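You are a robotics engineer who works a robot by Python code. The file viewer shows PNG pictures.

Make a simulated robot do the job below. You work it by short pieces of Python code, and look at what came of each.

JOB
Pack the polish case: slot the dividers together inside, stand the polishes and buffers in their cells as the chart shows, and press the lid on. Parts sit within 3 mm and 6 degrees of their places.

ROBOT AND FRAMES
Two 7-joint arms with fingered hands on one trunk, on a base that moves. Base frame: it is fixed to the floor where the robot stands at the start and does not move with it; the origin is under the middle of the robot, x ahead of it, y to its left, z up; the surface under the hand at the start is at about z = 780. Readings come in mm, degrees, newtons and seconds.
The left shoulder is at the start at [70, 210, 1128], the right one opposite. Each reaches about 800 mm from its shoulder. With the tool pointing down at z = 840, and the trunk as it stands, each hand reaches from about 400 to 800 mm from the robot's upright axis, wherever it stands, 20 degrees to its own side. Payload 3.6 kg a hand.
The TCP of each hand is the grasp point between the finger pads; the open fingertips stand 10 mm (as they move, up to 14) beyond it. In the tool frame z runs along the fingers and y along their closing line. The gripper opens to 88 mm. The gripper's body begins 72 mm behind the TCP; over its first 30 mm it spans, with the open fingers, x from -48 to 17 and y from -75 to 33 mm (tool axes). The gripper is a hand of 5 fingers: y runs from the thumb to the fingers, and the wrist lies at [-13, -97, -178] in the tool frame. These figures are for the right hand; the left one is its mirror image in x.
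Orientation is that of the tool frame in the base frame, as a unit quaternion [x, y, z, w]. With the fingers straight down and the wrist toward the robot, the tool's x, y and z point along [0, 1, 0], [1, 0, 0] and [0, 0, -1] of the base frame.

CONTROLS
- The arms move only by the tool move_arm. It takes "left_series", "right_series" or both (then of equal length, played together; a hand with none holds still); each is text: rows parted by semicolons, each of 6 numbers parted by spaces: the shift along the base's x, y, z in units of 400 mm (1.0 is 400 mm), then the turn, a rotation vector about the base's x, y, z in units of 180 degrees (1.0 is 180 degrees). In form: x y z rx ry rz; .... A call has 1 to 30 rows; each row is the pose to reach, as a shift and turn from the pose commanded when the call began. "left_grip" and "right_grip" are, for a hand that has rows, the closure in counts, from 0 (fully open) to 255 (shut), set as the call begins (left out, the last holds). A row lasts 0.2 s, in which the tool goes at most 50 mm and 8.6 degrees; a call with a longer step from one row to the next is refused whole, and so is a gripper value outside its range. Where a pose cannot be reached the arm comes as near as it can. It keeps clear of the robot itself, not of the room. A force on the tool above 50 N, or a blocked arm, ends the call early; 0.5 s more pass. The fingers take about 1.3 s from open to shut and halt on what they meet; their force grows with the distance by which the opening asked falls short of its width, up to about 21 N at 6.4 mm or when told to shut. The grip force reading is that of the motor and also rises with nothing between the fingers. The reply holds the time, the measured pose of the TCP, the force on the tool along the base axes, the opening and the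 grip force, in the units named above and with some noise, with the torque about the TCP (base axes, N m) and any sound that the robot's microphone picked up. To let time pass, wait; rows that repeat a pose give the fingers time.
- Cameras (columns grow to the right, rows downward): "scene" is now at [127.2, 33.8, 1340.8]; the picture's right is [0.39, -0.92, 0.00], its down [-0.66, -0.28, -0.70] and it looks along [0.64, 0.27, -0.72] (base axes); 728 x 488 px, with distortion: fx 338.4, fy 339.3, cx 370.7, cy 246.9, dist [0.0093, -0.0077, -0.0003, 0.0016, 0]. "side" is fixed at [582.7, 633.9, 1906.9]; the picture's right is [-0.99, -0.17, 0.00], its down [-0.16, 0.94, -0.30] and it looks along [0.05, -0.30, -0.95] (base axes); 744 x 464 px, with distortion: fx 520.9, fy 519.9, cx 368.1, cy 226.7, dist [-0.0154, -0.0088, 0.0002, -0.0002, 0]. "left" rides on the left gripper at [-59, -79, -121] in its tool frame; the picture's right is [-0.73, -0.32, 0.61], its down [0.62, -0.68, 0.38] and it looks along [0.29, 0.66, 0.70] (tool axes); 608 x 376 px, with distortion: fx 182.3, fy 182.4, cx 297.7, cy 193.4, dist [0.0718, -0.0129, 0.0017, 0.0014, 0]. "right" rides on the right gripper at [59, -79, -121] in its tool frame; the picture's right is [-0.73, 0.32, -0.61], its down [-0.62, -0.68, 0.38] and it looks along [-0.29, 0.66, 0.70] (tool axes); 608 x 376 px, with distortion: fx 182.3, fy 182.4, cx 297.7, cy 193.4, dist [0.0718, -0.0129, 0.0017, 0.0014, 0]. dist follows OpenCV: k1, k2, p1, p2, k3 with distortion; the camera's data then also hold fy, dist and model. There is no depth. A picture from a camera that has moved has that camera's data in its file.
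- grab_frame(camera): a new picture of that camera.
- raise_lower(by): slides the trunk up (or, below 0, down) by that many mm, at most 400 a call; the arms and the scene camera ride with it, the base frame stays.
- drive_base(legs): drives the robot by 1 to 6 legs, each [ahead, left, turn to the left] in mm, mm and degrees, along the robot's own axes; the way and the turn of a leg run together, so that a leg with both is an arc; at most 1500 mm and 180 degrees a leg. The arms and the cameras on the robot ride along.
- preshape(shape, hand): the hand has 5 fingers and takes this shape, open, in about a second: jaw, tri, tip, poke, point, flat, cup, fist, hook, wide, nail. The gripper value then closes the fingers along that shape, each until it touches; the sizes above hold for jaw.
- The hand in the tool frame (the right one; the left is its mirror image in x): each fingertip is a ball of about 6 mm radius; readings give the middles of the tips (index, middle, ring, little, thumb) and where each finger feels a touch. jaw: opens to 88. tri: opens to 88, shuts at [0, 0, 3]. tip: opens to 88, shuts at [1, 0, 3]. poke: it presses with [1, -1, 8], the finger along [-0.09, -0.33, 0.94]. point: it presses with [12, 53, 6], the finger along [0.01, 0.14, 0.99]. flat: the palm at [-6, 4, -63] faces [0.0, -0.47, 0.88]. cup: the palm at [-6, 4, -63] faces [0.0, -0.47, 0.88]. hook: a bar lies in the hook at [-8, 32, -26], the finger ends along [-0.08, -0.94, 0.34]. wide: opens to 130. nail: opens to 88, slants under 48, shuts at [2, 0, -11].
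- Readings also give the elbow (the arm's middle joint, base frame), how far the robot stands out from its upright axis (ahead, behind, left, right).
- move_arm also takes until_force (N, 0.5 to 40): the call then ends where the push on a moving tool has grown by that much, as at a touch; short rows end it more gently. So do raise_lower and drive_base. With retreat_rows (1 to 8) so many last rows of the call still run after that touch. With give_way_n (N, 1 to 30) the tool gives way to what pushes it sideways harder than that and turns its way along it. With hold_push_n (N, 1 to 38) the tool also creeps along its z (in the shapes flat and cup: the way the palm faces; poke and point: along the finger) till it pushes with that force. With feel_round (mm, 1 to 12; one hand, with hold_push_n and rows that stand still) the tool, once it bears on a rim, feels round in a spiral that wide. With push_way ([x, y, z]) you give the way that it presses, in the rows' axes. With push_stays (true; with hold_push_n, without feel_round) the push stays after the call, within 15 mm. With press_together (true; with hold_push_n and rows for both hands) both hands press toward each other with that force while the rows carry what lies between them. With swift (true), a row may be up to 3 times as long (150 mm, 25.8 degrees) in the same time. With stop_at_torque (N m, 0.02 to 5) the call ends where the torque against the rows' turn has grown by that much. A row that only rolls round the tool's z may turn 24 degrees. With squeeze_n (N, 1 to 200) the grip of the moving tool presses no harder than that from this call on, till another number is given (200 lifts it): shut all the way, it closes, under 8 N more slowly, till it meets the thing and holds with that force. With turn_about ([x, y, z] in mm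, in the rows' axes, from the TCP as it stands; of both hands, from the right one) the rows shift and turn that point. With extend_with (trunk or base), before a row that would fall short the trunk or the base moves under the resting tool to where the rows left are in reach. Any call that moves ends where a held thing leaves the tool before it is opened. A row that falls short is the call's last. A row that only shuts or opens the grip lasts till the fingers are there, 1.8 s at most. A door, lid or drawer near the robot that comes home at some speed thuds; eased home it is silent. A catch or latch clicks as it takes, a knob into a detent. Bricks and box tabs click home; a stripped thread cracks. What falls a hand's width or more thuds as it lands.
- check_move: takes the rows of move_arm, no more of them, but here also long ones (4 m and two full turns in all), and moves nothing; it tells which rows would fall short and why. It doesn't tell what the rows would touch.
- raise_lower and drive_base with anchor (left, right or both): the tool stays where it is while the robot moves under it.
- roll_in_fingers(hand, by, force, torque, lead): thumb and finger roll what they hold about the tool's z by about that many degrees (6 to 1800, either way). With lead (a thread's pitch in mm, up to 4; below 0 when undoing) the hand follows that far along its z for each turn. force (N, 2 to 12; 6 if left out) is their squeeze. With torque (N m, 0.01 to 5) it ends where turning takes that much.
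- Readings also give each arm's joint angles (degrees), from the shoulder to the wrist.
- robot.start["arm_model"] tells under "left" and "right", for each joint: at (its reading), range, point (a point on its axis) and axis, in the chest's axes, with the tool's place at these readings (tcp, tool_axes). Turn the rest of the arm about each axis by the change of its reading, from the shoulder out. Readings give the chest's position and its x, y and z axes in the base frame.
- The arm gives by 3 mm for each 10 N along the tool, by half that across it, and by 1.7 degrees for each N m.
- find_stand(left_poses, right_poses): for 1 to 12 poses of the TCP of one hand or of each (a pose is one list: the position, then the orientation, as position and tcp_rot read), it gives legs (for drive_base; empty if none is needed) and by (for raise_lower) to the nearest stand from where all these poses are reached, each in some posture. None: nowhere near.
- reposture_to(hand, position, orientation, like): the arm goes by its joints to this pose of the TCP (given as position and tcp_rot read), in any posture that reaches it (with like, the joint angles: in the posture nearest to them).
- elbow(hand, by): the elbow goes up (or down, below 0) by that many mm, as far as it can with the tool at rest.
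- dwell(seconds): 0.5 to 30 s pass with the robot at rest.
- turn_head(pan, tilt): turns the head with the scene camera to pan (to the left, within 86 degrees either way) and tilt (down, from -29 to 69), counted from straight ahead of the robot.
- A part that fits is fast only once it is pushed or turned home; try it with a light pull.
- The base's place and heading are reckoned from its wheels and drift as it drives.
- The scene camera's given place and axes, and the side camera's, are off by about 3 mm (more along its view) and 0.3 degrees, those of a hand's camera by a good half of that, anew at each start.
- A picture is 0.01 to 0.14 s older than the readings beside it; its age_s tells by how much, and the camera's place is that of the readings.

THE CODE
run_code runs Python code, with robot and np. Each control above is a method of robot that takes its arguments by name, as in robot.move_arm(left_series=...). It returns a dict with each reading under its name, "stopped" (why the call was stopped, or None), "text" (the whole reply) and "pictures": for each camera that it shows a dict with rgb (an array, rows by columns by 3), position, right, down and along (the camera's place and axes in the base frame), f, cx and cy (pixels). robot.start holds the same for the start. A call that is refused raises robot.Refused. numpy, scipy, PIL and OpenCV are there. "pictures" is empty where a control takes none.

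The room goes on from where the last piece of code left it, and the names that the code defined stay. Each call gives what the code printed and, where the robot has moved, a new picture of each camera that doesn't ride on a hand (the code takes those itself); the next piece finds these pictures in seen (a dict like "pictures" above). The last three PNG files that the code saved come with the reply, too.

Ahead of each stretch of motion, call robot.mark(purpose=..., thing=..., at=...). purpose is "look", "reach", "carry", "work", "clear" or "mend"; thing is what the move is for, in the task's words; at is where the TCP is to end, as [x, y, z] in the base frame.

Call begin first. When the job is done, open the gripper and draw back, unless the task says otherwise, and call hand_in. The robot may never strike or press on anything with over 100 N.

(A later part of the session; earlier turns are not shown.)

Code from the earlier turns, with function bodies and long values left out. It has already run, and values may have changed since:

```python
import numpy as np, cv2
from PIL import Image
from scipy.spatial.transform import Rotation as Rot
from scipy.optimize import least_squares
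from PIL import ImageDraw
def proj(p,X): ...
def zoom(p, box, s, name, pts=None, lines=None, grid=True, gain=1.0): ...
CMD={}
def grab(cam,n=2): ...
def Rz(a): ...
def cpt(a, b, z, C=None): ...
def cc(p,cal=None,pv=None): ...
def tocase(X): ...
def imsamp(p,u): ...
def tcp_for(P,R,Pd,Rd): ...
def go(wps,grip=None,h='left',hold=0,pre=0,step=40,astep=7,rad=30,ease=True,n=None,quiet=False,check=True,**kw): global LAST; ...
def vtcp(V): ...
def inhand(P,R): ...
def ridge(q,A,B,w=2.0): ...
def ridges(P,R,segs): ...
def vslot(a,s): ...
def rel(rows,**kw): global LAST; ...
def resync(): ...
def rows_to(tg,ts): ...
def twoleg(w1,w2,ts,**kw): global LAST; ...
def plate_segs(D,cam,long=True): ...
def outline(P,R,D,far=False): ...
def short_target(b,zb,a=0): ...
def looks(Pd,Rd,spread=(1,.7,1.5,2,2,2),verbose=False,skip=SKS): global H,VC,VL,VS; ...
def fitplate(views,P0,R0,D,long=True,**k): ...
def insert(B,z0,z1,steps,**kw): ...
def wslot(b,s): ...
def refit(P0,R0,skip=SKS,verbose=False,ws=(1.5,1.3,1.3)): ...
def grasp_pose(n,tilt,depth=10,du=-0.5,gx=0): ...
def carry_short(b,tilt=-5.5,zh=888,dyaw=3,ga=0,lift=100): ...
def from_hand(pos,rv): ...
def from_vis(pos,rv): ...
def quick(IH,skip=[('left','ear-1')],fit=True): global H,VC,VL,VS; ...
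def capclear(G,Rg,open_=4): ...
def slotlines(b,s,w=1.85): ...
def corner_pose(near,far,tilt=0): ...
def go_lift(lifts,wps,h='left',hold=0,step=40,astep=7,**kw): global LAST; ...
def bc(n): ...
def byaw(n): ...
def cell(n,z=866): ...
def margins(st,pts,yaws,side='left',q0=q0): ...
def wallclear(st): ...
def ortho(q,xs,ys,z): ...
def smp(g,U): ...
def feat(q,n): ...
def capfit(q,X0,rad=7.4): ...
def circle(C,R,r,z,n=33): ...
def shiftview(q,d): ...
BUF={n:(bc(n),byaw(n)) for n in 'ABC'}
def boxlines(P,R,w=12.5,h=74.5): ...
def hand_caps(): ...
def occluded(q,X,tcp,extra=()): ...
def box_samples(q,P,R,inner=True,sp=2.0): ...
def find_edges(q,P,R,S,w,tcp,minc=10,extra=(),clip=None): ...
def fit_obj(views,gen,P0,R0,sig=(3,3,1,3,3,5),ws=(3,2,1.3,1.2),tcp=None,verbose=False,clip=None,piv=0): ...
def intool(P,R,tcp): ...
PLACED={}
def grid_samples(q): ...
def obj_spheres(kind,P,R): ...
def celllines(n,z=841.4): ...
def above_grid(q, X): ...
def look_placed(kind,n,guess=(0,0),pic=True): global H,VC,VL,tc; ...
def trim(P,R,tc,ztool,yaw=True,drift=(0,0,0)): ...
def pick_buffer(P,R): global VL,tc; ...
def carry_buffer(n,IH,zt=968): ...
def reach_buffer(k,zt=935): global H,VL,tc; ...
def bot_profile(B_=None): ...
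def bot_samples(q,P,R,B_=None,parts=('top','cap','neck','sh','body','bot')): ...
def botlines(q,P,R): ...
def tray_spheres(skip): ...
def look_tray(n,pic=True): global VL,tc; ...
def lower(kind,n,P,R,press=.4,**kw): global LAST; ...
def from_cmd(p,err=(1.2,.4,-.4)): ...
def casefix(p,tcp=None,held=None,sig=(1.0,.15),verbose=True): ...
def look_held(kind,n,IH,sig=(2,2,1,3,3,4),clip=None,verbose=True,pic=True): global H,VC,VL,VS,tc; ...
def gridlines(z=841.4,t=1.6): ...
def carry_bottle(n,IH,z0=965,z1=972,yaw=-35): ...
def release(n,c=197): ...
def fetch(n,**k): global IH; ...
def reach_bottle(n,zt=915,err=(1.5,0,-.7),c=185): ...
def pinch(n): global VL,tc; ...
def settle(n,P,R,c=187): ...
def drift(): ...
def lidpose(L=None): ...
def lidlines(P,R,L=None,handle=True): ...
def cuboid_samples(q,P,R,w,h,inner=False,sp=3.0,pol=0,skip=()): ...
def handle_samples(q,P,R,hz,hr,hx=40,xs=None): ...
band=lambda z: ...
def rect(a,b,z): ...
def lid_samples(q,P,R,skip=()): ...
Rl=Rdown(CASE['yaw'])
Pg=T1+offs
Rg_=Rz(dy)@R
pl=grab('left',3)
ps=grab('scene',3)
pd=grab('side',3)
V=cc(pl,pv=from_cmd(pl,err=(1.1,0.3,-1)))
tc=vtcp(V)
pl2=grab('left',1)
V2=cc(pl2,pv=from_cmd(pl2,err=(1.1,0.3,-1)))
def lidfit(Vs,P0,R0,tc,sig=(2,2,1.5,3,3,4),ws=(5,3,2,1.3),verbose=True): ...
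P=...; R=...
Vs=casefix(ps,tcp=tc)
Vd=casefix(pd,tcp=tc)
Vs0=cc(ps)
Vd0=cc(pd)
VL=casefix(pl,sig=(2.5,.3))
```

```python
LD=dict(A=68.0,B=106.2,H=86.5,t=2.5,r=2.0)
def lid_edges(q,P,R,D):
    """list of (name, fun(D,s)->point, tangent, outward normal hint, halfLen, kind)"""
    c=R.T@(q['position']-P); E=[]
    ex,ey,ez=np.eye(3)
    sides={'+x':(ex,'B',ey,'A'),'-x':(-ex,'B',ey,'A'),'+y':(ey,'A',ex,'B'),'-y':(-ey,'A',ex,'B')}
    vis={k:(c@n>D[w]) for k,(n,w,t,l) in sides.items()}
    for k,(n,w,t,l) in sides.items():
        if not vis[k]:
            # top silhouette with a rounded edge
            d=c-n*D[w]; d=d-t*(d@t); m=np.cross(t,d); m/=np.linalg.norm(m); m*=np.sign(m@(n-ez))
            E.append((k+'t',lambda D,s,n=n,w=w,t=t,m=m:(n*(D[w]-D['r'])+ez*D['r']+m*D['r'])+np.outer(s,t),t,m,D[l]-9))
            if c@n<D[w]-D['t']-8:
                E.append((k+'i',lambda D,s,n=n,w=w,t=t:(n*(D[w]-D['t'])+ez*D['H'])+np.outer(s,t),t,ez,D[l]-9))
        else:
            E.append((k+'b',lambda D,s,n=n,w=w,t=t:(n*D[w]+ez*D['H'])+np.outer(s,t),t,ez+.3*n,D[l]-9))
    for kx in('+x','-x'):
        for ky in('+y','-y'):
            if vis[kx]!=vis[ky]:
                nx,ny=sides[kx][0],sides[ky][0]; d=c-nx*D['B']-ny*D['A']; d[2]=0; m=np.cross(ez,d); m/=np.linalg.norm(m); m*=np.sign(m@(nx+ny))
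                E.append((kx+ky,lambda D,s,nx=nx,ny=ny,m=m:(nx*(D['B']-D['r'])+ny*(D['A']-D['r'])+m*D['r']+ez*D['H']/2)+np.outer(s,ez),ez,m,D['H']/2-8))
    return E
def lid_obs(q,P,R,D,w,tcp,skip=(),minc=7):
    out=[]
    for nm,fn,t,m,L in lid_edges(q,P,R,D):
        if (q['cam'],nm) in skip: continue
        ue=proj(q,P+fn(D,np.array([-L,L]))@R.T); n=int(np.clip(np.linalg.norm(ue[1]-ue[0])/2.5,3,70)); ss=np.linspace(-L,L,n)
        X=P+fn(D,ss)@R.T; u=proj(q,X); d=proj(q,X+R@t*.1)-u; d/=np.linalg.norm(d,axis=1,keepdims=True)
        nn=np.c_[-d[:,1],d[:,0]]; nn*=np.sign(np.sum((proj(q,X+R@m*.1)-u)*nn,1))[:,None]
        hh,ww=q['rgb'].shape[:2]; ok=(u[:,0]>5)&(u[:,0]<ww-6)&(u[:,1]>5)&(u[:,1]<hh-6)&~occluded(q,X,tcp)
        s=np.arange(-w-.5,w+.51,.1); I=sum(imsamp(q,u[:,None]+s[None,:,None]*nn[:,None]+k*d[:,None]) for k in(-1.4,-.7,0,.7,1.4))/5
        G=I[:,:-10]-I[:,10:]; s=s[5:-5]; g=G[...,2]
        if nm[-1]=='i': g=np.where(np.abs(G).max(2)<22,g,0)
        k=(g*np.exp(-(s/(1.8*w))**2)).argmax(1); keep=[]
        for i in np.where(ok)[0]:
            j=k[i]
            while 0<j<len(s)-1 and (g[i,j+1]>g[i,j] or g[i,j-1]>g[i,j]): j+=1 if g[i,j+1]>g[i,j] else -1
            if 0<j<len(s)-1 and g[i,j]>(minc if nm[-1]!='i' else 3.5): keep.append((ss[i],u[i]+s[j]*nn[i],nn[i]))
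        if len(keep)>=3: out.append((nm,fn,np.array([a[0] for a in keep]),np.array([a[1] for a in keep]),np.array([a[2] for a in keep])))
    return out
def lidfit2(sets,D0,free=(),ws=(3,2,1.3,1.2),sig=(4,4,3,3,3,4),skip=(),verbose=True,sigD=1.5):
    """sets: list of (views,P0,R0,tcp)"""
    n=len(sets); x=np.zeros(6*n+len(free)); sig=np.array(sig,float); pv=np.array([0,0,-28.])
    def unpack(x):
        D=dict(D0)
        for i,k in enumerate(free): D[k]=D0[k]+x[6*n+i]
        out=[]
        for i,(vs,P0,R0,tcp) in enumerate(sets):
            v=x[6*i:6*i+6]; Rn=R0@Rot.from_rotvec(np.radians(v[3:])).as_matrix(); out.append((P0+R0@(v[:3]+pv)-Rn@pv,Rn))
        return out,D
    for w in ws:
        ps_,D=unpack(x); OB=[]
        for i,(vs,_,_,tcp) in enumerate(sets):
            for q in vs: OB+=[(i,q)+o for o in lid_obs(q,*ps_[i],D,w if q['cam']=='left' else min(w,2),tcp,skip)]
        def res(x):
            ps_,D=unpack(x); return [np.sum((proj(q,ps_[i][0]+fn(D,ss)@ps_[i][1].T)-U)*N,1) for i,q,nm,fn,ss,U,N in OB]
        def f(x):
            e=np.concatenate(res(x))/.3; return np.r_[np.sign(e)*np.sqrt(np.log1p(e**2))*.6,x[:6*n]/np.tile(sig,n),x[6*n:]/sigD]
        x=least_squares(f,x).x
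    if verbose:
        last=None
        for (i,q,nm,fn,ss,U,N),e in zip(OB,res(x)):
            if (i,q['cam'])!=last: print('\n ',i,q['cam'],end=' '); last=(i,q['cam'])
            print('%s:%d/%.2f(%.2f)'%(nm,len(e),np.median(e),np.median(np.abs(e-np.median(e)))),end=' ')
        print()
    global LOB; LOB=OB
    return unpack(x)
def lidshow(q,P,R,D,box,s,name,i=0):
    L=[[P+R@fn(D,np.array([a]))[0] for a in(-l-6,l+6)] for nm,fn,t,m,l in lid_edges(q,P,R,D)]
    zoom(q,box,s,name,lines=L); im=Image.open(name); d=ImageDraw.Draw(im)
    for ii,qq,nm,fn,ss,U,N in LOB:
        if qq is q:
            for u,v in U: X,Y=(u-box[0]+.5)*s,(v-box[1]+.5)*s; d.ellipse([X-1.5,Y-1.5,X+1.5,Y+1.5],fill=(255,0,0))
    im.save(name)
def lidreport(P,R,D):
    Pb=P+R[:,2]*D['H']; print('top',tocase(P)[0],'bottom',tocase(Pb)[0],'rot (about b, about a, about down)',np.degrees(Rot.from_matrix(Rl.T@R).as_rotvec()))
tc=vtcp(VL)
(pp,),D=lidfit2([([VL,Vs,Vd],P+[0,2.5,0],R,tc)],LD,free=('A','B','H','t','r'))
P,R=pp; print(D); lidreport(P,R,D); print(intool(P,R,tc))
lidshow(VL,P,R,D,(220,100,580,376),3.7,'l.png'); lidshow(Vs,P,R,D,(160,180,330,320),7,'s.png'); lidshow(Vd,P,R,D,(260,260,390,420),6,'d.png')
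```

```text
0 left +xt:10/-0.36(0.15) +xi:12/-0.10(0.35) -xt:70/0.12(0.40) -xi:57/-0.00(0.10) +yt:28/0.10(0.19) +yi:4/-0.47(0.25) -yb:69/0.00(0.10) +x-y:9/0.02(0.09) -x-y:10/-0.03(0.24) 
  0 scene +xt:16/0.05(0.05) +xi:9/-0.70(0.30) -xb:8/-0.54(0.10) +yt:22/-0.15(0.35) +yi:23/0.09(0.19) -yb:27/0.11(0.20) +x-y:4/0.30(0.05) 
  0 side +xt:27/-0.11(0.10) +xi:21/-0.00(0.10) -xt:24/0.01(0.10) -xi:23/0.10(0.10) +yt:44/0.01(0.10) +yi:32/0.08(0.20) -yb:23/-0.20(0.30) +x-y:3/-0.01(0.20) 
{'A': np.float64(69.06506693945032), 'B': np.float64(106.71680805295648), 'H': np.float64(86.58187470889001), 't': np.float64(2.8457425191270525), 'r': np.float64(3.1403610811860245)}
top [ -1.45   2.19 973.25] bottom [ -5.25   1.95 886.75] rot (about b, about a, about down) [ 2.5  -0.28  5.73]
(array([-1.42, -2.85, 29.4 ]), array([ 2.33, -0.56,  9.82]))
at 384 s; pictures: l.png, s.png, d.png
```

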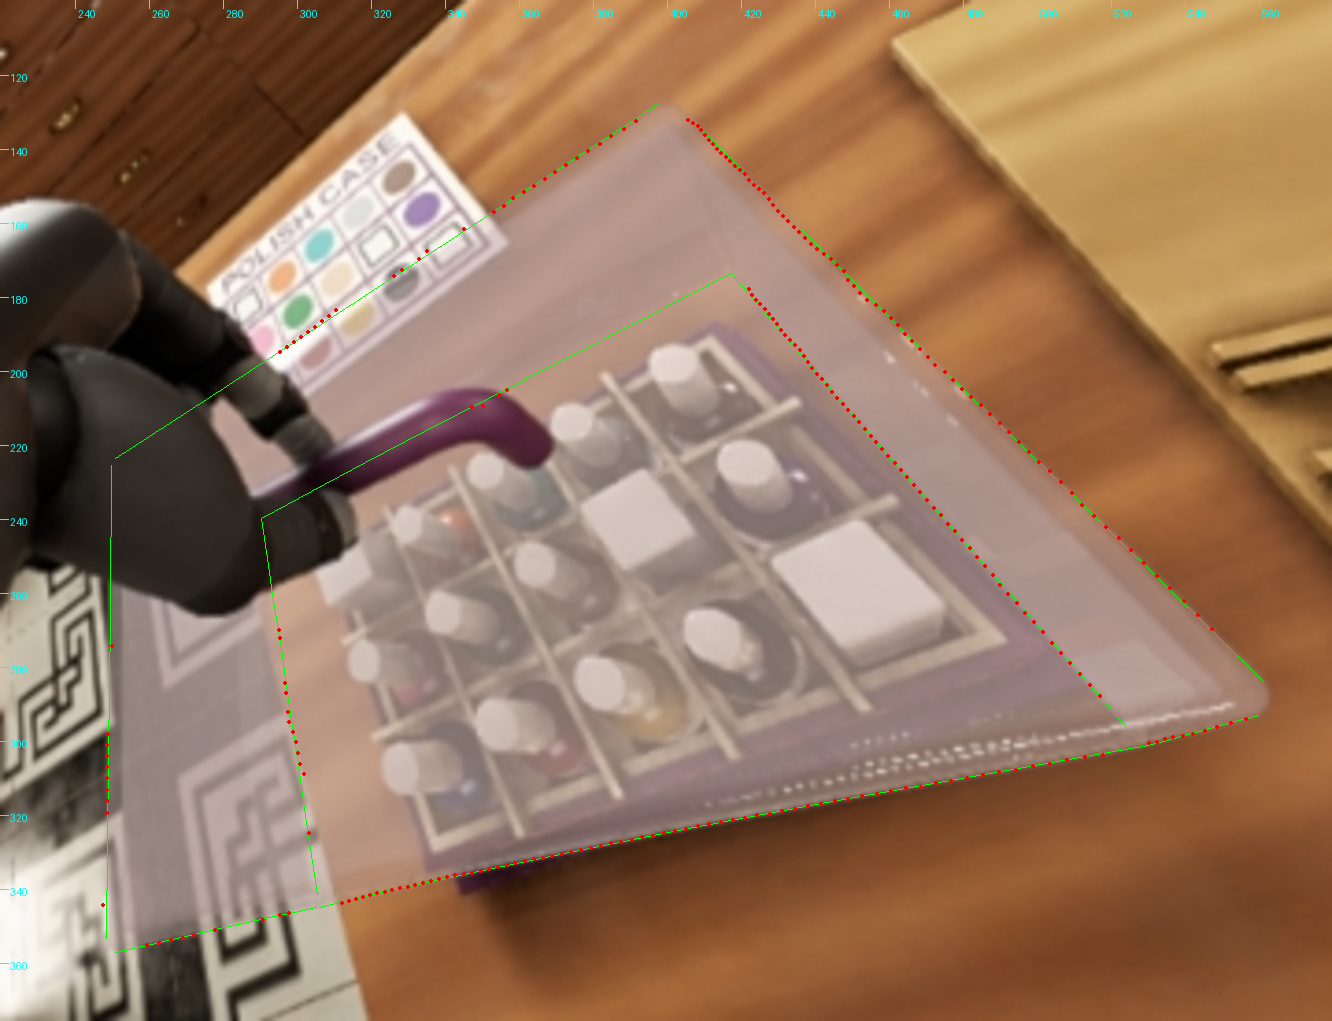

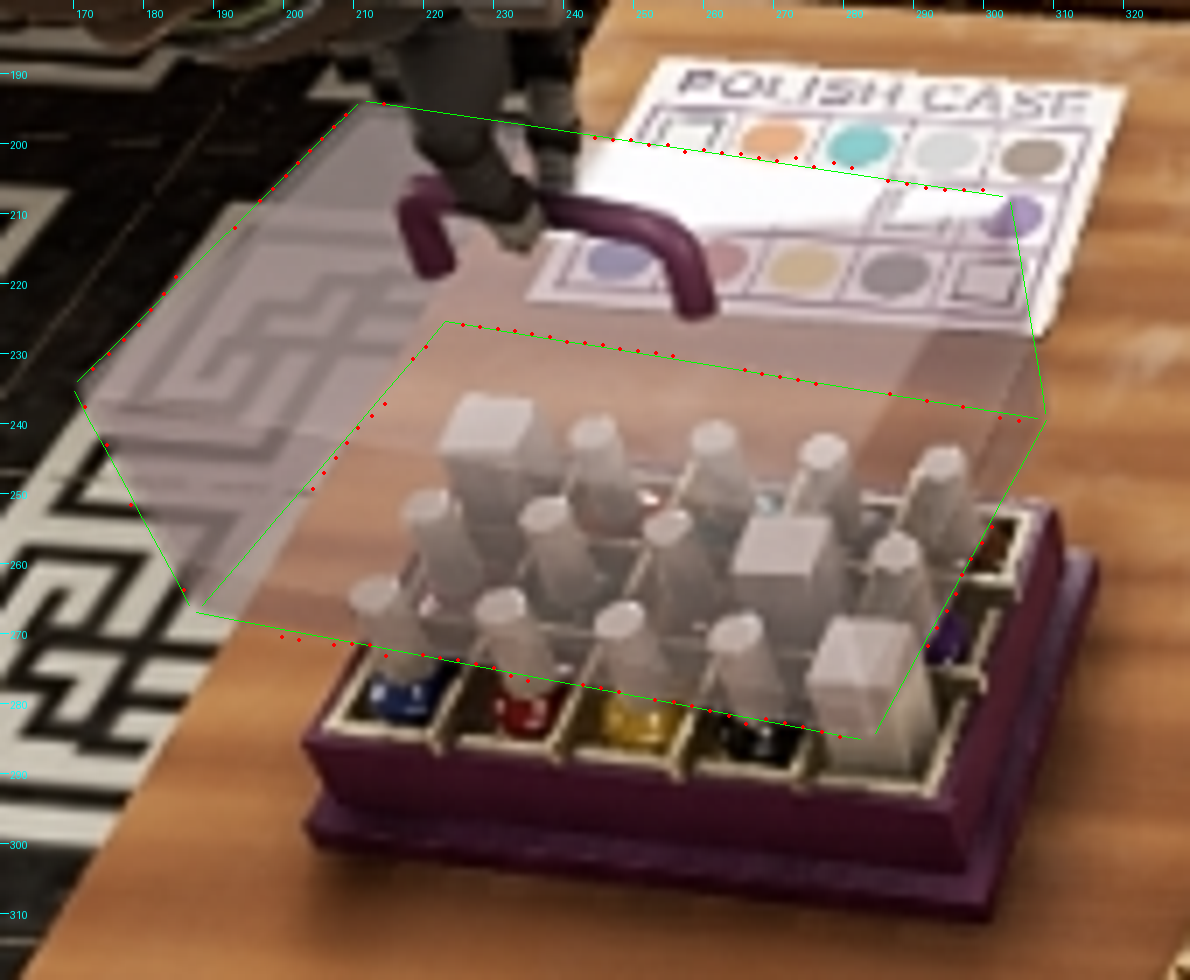

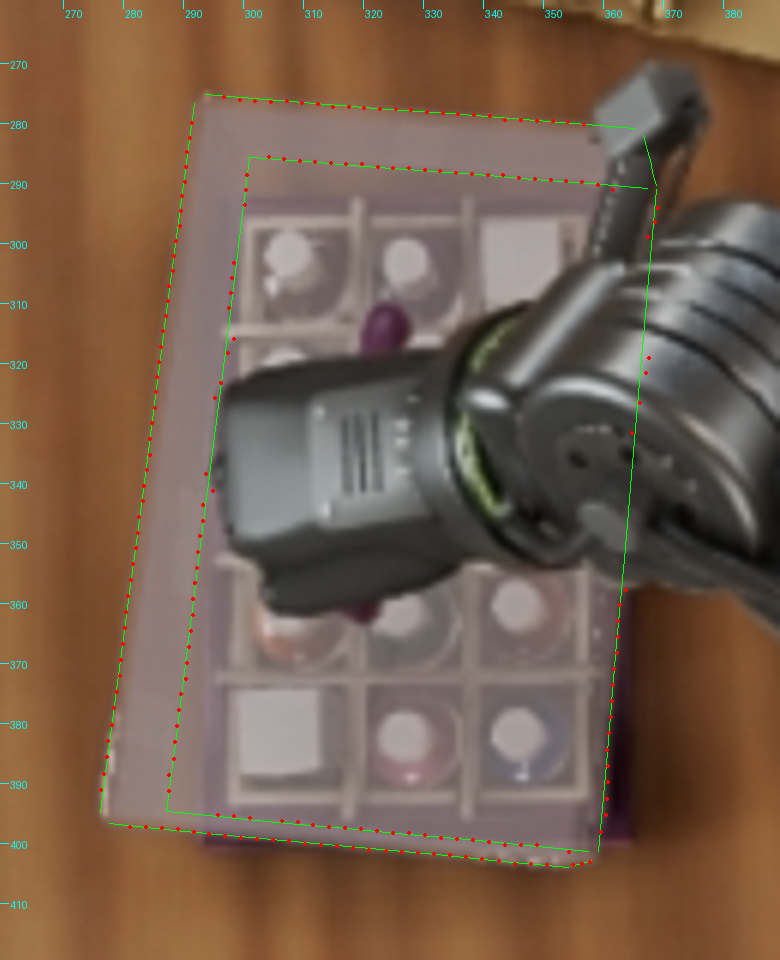

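```python
LD=dict(D); print(LD)
def lid_at(zb,a=0,b=0): return cpt(a,b,zb+LD['H'])
T1,R1=tcp_for(P,R,lid_at(882),Rl); T2,R2=tcp_for(P,R,lid_at(849),Rl)
print(CMD['left'][0],T1,T2)
wps=[(T1,R1,3),(T2,R2)]
r=go(wps,step=8,astep=1.6,hold=2)
print(r['left_fingertips'])
def lidlook(Pg,Rg_,free=(),show_=True,sig=(4,4,3,3,3,4),ws=(3,2,1.3,1.2)):
    global pl,ps,pd,VL,Vs,Vd,tc,P,R,D
    pl=grab('left',3); ps=grab('scene',3); pd=grab('side',3)
    VL=casefix(pl,sig=(2.5,.3)); tc=vtcp(VL); Vs=casefix(ps,tcp=tc); Vd=casefix(pd,tcp=tc)
    print('tcp err',tc[0]-CMD['left'][0], np.degrees(Rot.from_matrix(tc[1]@CMD['left'][1].T).as_rotvec()))
    (pp,),D=lidfit2([([VL,Vs,Vd],Pg,Rg_,tc)],LD,free=free,sig=sig,ws=ws); P,R=pp
    if free: print(D)
    lidreport(P,R,D); print('in tool',intool(P,R,tc))
    if show_:
        lidshow(VL,P,R,D,(220,100,580,376),3.7,'l.png'); lidshow(Vs,P,R,D,(170,190,330,320),7,'s.png'); lidshow(Vd,P,R,D,(270,270,380,420),6,'d.png')
lidlook(lid_at(849),Rl)
```

```text
{'A': np.float64(69.06506693945032), 'B': np.float64(106.71680805295648), 'H': np.float64(86.58187470889001), 't': np.float64(2.8457425191270525), 'r': np.float64(3.1403610811860245)}
[ 678.9   551.06 1002.88] [679.5  548.94 998.27] [679.5  548.94 965.27]
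t 386.0 stop None | pos [679.5 549.2 963.9] err [ 0.    0.26 -1.37] rerr [0.24 0.34 0.29] | F [0.47, 0.16, -2.85] T [-0.01, 0.01, 0.02] w 7.9 g 9.8 | q [72.4, 87.3, -82.8, 110.4, 50.8, -57.9, 62.1]
    left_touch [[-0.6, 5.3, 4.5], None, None, None, [-1.4, -6.2, 2.9]]
[[-1.0, 8.5, 3.2], [7.4, -1.7, -49.6], [21.3, -3.0, -55.5], [30.8, -3.6, -59.6], [-0.9, -11.0, 1.1]]
left rim 59 grid 30 pv [-0.35 -0.43  0.1  -0.15 -0.11 -0.05] from prior [-0.07  0.57 -0.58  0.12  0.16  0.07] mad 0.11
scene rim 52 grid 0 pv [-0.01 -0.07  0.06  0.12  0.08 -0.15] from prior [-0.01 -0.07  0.06  0.12  0.08 -0.15] mad 0.1
side rim 9 grid 0 pv [ 0.    0.01  0.07 -0.01 -0.01 -0.01] from prior [ 0.    0.01  0.07 -0.01 -0.01 -0.01] mad 0.08
tcp err [ 0.69  1.29 -0.97] [0.27 0.28 0.22]

  0 left +xt:22/-0.00(0.11) +xi:5/0.70(0.10) -xt:8/0.17(0.52) -xi:35/0.02(0.12) +yt:11/-0.56(0.50) +yi:18/-0.29(0.45) -yt:14/-0.18(0.38) 
  0 scene +xt:10/0.22(0.46) -xb:11/-0.28(0.10) +yt:9/-0.64(0.40) +yi:10/0.18(0.45) -yb:32/0.01(0.14) 
  0 side +xb:8/-0.29(0.45) -xt:8/-0.05(0.64) -xi:7/0.13(0.69) +yt:7/0.33(0.30) +yi:7/0.07(0.62) -yt:6/0.50(0.19) -yi:8/-0.25(0.57) 
top [ -1.5   -1.48 932.94] bottom [  0.42   0.12 846.4 ] rot (about b, about a, about down) [-1.27  1.06 -0.55]
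in tool (array([-1.72, -4.79, 31.18]), array([0.95, 0.42, 9.41]))
at 386 s; pictures: scene, side, l.png, s.png, d.png
```

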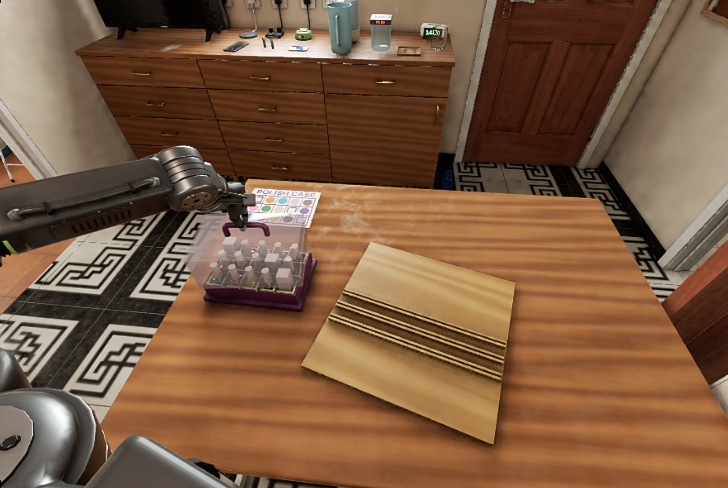

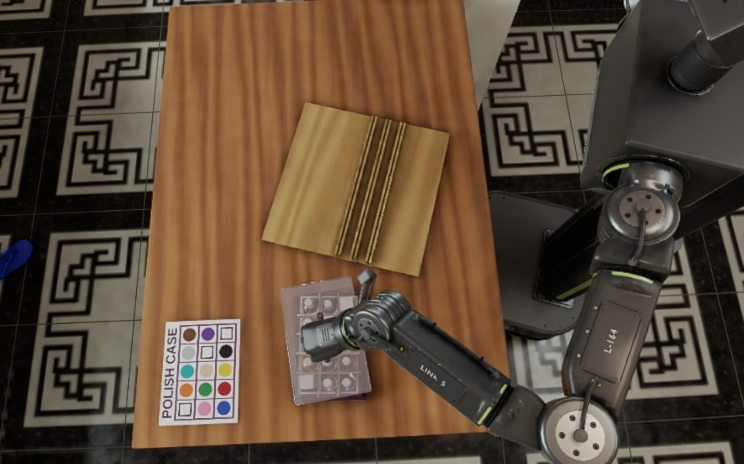

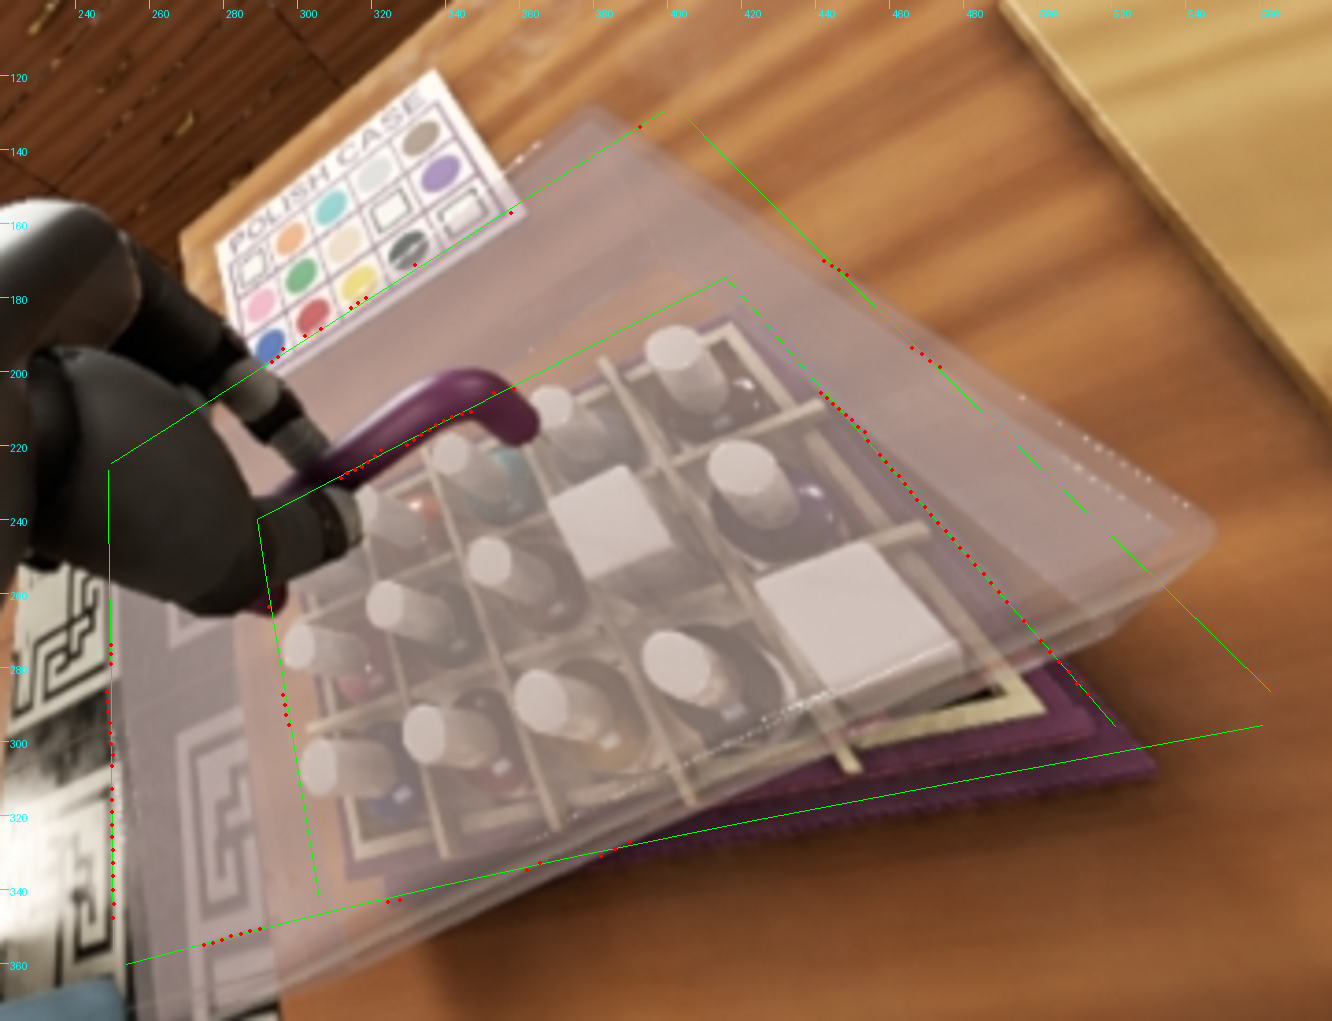

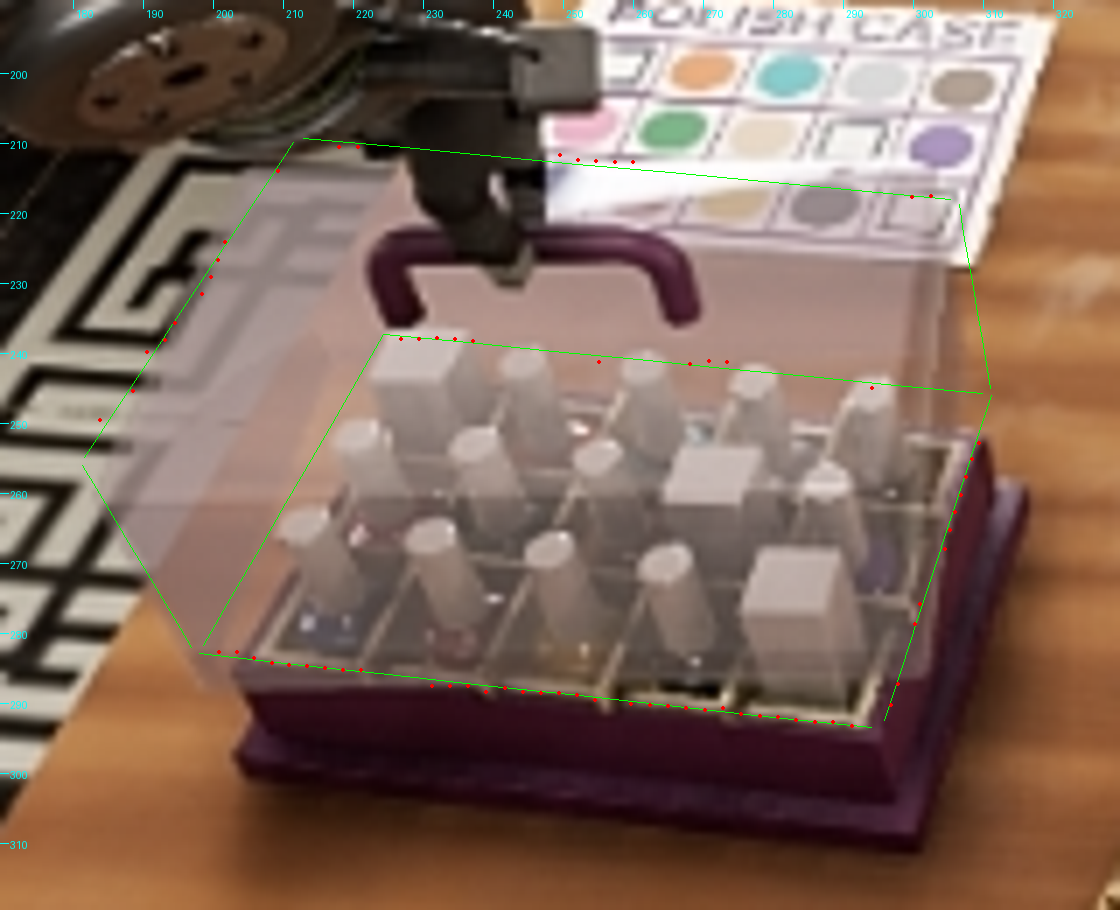

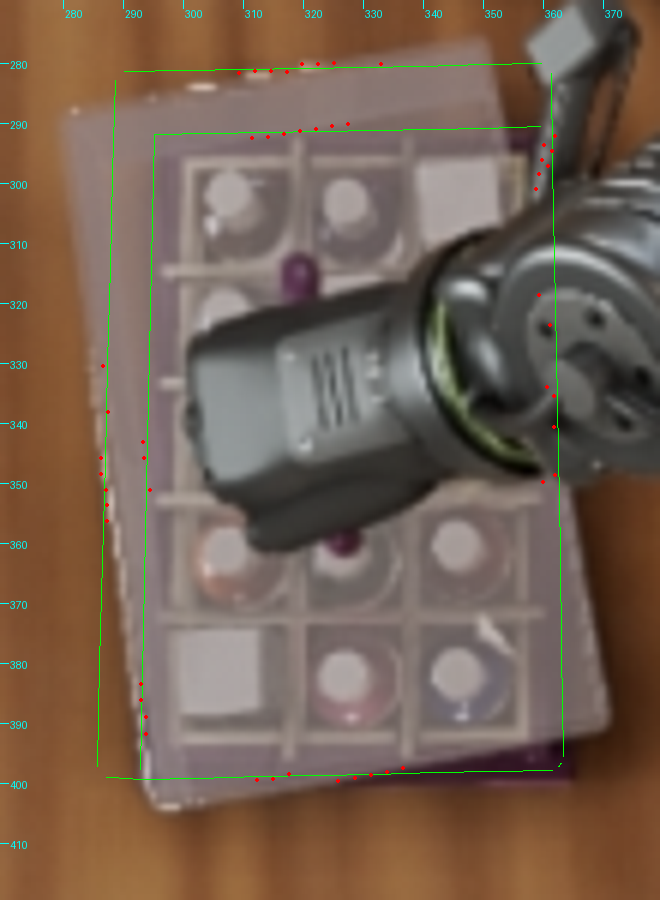

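```python
(pp,),D=lidfit2([([VL,Vs,Vd],lid_at(847,1,0),Rz(9)@Rl,tc)],LD,ws=(4,3,2,1.3,1.2)); P,R=pp
lidreport(P,R,D); print('in tool',intool(P,R,tc))
lidshow(VL,P,R,D,(220,100,580,376),3.7,'l.png'); lidshow(Vd,P,R,D,(270,270,380,420),6,'d.png')
pn=grab('left',1); print('change since',np.abs(pn['rgb'].astype(float)-pl['rgb']).mean(), pl['spread'])
print({k:(v[0],tocase(v[1])[0].round(1)) for k,v in PLACED.items() if v[0]=='buf'})
def buflines(Pb,Rb,w=13):
    c=np.array([[-w,-w],[w,-w],[w,w],[-w,w],[-w,-w]]); return [Pb+np.c_[c,np.zeros(5)]@Rb.T]
L=[l for k,v in PLACED.items() if v[0]=='buf' for l in buflines(v[1],v[2])]
zoom(VL,(280,180,520,350),5,'l2.png',lines=L)
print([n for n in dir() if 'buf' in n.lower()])
```

```text
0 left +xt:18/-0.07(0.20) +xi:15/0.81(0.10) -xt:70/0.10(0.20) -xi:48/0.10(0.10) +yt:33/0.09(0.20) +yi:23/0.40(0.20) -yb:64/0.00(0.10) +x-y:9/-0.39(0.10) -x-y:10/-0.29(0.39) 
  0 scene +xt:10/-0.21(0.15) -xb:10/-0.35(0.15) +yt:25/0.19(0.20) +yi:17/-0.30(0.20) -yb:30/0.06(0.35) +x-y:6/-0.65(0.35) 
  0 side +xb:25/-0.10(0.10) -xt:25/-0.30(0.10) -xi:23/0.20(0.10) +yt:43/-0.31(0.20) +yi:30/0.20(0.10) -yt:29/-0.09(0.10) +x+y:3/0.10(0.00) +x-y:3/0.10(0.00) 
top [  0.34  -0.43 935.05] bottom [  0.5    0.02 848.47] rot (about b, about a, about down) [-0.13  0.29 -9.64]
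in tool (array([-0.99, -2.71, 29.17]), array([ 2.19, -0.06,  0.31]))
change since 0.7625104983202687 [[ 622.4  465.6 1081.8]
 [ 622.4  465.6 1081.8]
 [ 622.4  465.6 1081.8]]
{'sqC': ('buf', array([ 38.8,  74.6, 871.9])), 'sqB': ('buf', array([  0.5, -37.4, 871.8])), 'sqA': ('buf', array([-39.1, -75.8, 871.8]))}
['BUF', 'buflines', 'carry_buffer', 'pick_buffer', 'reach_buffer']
at 386 s; pictures: l.png, d.png, l2.png
```

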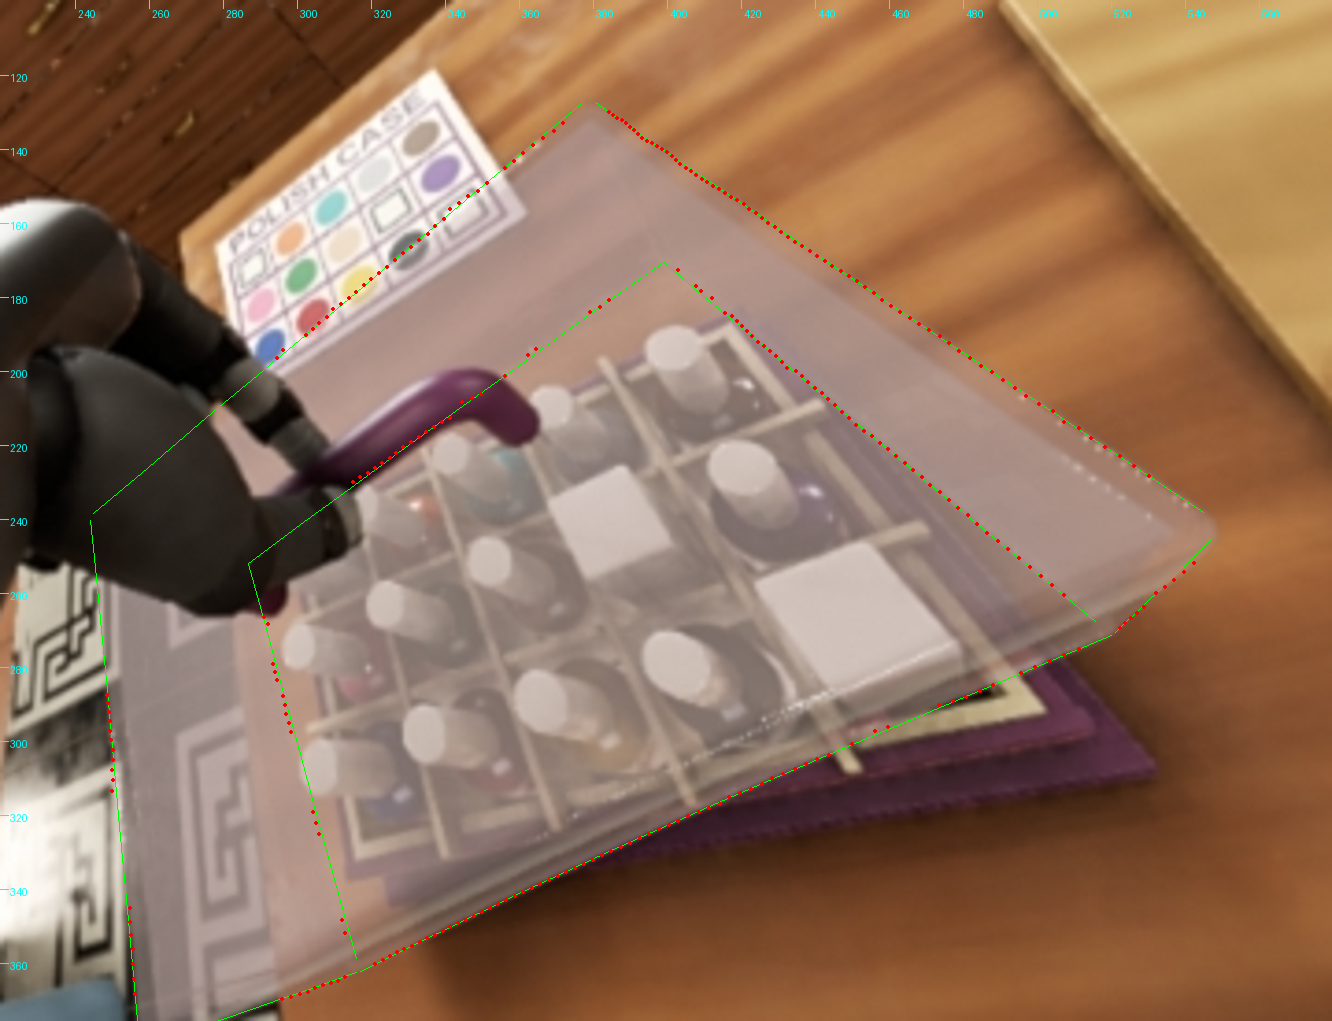

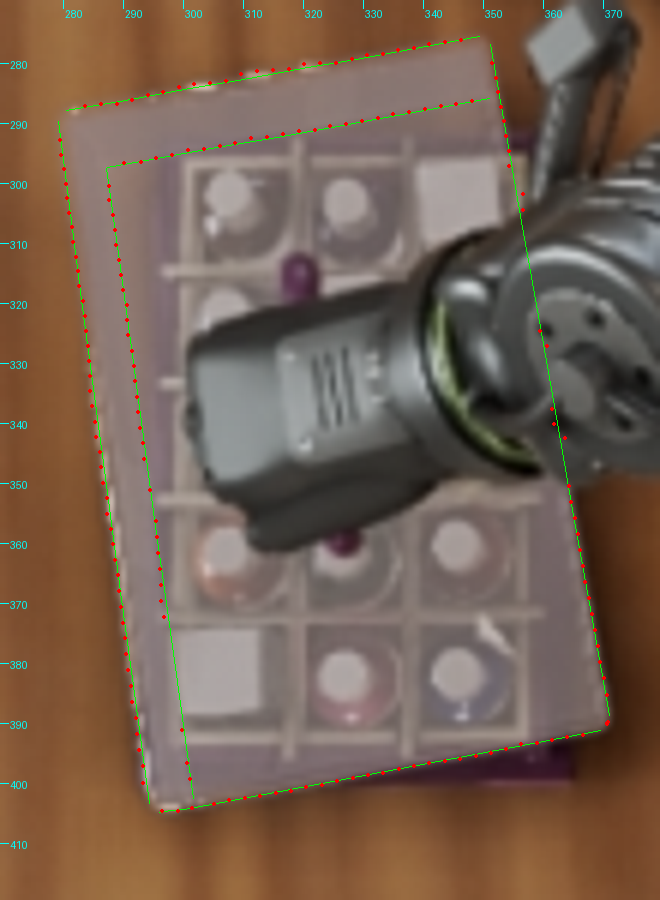

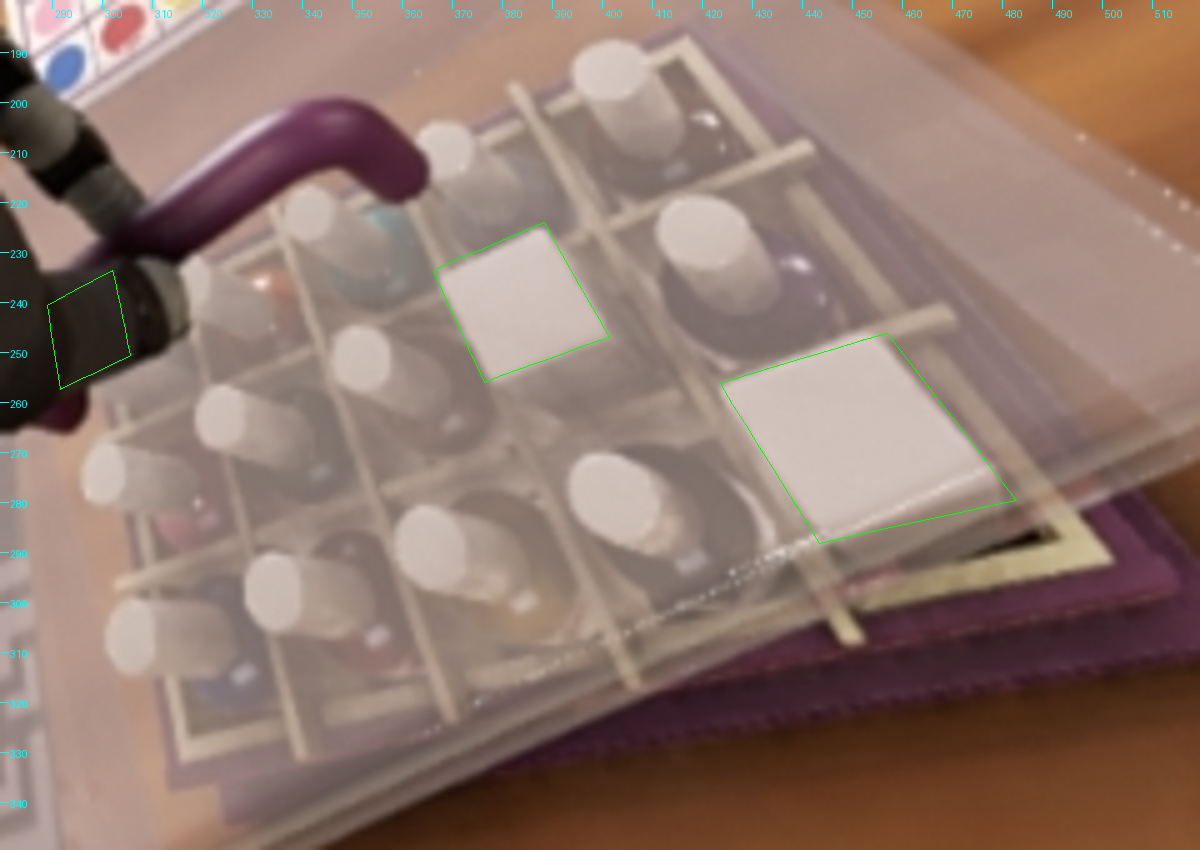

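```python
print(BUF)
def buffit(views,name,verbose=False):
    k,Pb,Rb=PLACED[name]
    gen=lambda q,P_,R_: [s for s in cuboid_samples(q,P_,R_,(12.6,12.6),70,inner=True,sp=1.5) if 't' in s[4]]
    Pn,Rn=fit_obj(views,gen,Pb,Rb,sig=(2,2,.3,.3,.3,5),ws=(2.5,1.5,1.2),tcp=tc,verbose=verbose)
    print(name,'was',tocase(Pb)[0],np.degrees(Rot.from_matrix(Rl.T@Rb).as_rotvec()),'now',tocase(Pn)[0],np.degrees(Rot.from_matrix(Rl.T@Rn).as_rotvec()))
    return Pn,Rn
for nme in ('sqA','sqB','sqC'): buffit([VL,Vd],nme,True)
def yawscan(q,P0,R0,rng=np.arange(-8,14.1,1.0)):
    best=None
    for dy in rng:
        Rn=Rz(-dy)@R0; sc=0
        for nm,fn,t,m,L in lid_edges(q,P0,Rn,LD):
            if nm not in('-xt','+yt','-yt','-yb'): continue
            ss=np.linspace(-L,L,30); X=P0+fn(LD,ss)@Rn.T; u=proj(q,X); nn=proj(q,X+Rn@m*.1)-u; nn/=np.linalg.norm(nn,axis=1,keepdims=True)
            ok=(u[:,1]<368)&~occluded(q,X,tc)
            sc+=np.clip(imsamp(q,u-2*nn)[:,2]-imsamp(q,u+2*nn)[:,2],-10,40)[ok].sum()
        if best is None or sc>best[0]: best=(sc,dy,Rn)
    return best
Pk,Rk=P,R
for i in range(3):
    r=robot.dwell(seconds=0.5); LAST=r
    p_=grab('left',1); q=dict(VL); q['rgb']=p_['rgb']; q.pop('sp',None)
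    sc,dy,Rn=yawscan(q,Pk,Rk)
    (pp,),D=lidfit2([([q],Pk,Rn,tc)],LD,sig=(1,1,.5,.5,.5,3),verbose=False)
    print(r['clock'],'scan',dy,'in tool',intool(*pp,tc),r['left_fingertips'][0],r['left_fingertips'][4],r['left_mean force'],r['left_torque'])
```

```text
{'A': (array([827.75,  78.47, 865.79]), np.float64(19.790906541828587)), 'B': (array([764.58,  26.07, 865.81]), np.float64(8.826576089696973)), 'C': (array([742.66,  66.83, 865.81]), np.float64(-2.9455987700023805))}
   left +xt:7/-0.31 -xt:7/-0.10 +yt:7/-0.12 -yt:7/0.16
   side +xt:3/-0.40 -xt:4/-0.30 +yt:4/-0.61 -yt:4/0.09
sqA was [-39.08 -75.82 871.8 ] [ 0.01 -0.    0.62] now [-38.06 -75.55 871.89] [-0.   -0.01 -3.68]
   left +xt:7/-0.11 -xt:7/0.39 +yt:7/-0.12 -yt:7/0.08
   side +xt:1/0.51 -xt:2/0.20 +yt:1/0.18
sqB was [  0.54 -37.44 871.84] [0.02 0.02 0.02] now [ -0.36 -37.76 871.87] [ 0.    0.04 -2.3 ]
   side +xt:4/0.07 -xt:4/-0.07 +yt:4/-0.05 -yt:4/-0.00
sqC was [ 38.76  74.63 871.87] [ 0.    0.01 -0.48] now [ 38.37  74.95 871.87] [ 0.    0.   -1.32]
386.5 scan 0.0 in tool (array([-1.99, -3.21, 29.12]), array([ 2.14, -1.95,  0.28])) [-1.0, 8.5, 3.2] [-0.9, -11.0, 1.1] [-0.32, -0.11, -2.46] [0.0, 0.02, 0.05]
387.0 scan 0.0 in tool (array([ 0.82, -3.18, 28.07]), array([ 2.08, -0.79,  0.16])) [-1.0, 8.5, 3.2] [-0.9, -11.0, 1.1] [-0.13, 0.0, -2.23] [-0.05, -0.04, -0.01]
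387.5 scan 0.0 in tool (array([ 0.64, -3.37, 27.93]), array([ 1.96, -0.48,  0.16])) [-1.0, 8.5, 3.2] [-0.9, -11.0, 1.1] [0.11, -0.03, -2.21] [-0.02, -0.03, 0.02]
at 388 s; pictures: scene, side
```

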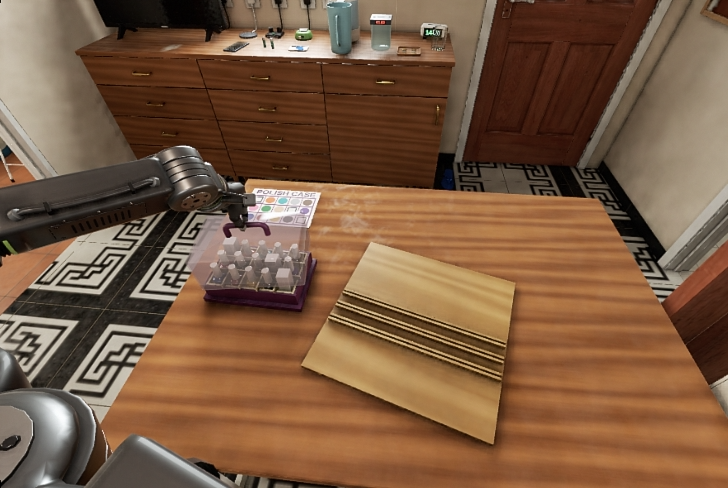

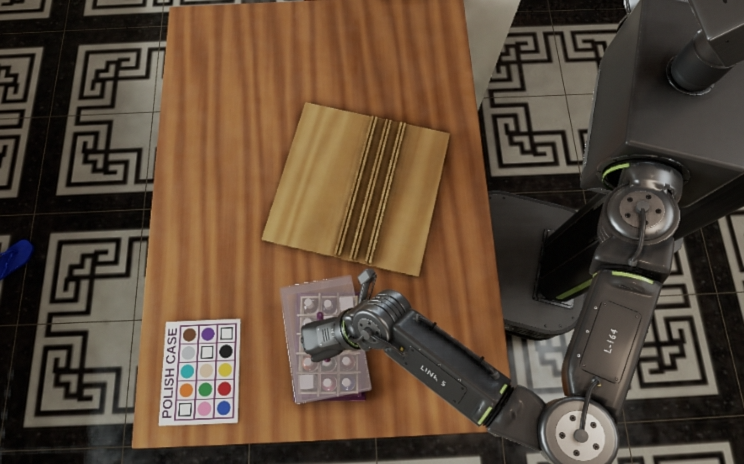

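```python
lidlook(Pk,Rk)
for nme in ('sqA','sqB','sqC'): buffit([VL,Vd],nme,True)
```

```text
left rim 61 grid 29 pv [-0.43 -0.83  0.32 -0.1  -0.1  -0.01] from prior [-0.25  0.17 -0.26  0.15  0.17  0.11] mad 0.11
scene rim 50 grid 0 pv [-0.01 -0.08  0.09  0.09  0.05 -0.1 ] from prior [-0.01 -0.08  0.09  0.09  0.05 -0.1 ] mad 0.1
side rim 12 grid 0 pv [ 0.01 -0.01 -0.01 -0.01 -0.01  0.01] from prior [ 0.01 -0.01 -0.01 -0.01 -0.01  0.01] mad 0.1
tcp err [ 0.43  0.98 -0.61] [0.3  0.29 0.26]

  0 left +xt:16/0.19(0.07) +xi:14/0.15(0.22) -xt:64/0.00(0.10) +yt:25/-0.20(0.34) +yi:15/0.48(0.20) -yb:62/-0.03(0.06) +x-y:10/-0.20(0.25) 
  0 scene +xt:9/0.49(0.20) +xi:7/-0.13(0.40) +yt:24/-0.15(0.31) +yi:24/-0.09(0.52) -yb:34/-0.01(0.54) +x-y:6/0.32(0.19) -x+y:5/1.04(0.12) 
  0 side +xi:5/-0.36(0.30) -xt:13/-0.10(0.30) -xi:5/0.98(0.00) +yt:43/-0.30(0.19) +yi:27/0.12(0.19) -yt:28/-0.23(0.10) 
top [ -0.15   1.73 933.88] bottom [  0.38  -2.8  847.42] rot (about b, about a, about down) [-0.1  -3.02 -9.68]
in tool (array([ 1.4 , -2.53, 30.71]), array([ 2.51, -3.38,  0.24]))
   left +xt:7/-0.42 -xt:7/-0.08 +yt:7/-0.13 -yt:7/0.16
   side +xt:3/-0.29 -xt:4/-0.29 +yt:4/-0.66 -yt:4/0.15
sqA was [-39.08 -75.82 871.8 ] [ 0.01 -0.    0.62] now [-38.1  -75.72 871.9 ] [-0.01 -0.01 -3.96]
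   left +xt:7/-0.19 -xt:7/0.31 +yt:7/-0.19 -yt:7/0.21
   side +xt:1/0.39 -xt:3/0.09 +yt:1/0.21
sqB was [  0.54 -37.44 871.84] [0.02 0.02 0.02] now [ -0.33 -37.77 871.89] [-0.02  0.04 -2.45]
   side +xt:4/0.11 -xt:4/-0.15 +yt:4/-0.04 -yt:4/0.01
sqC was [ 38.76  74.63 871.87] [ 0.    0.01 -0.48] now [ 38.3   74.86 871.87] [ 0.    0.   -1.46]
at 388 s; pictures: l.png, s.png, d.png
```

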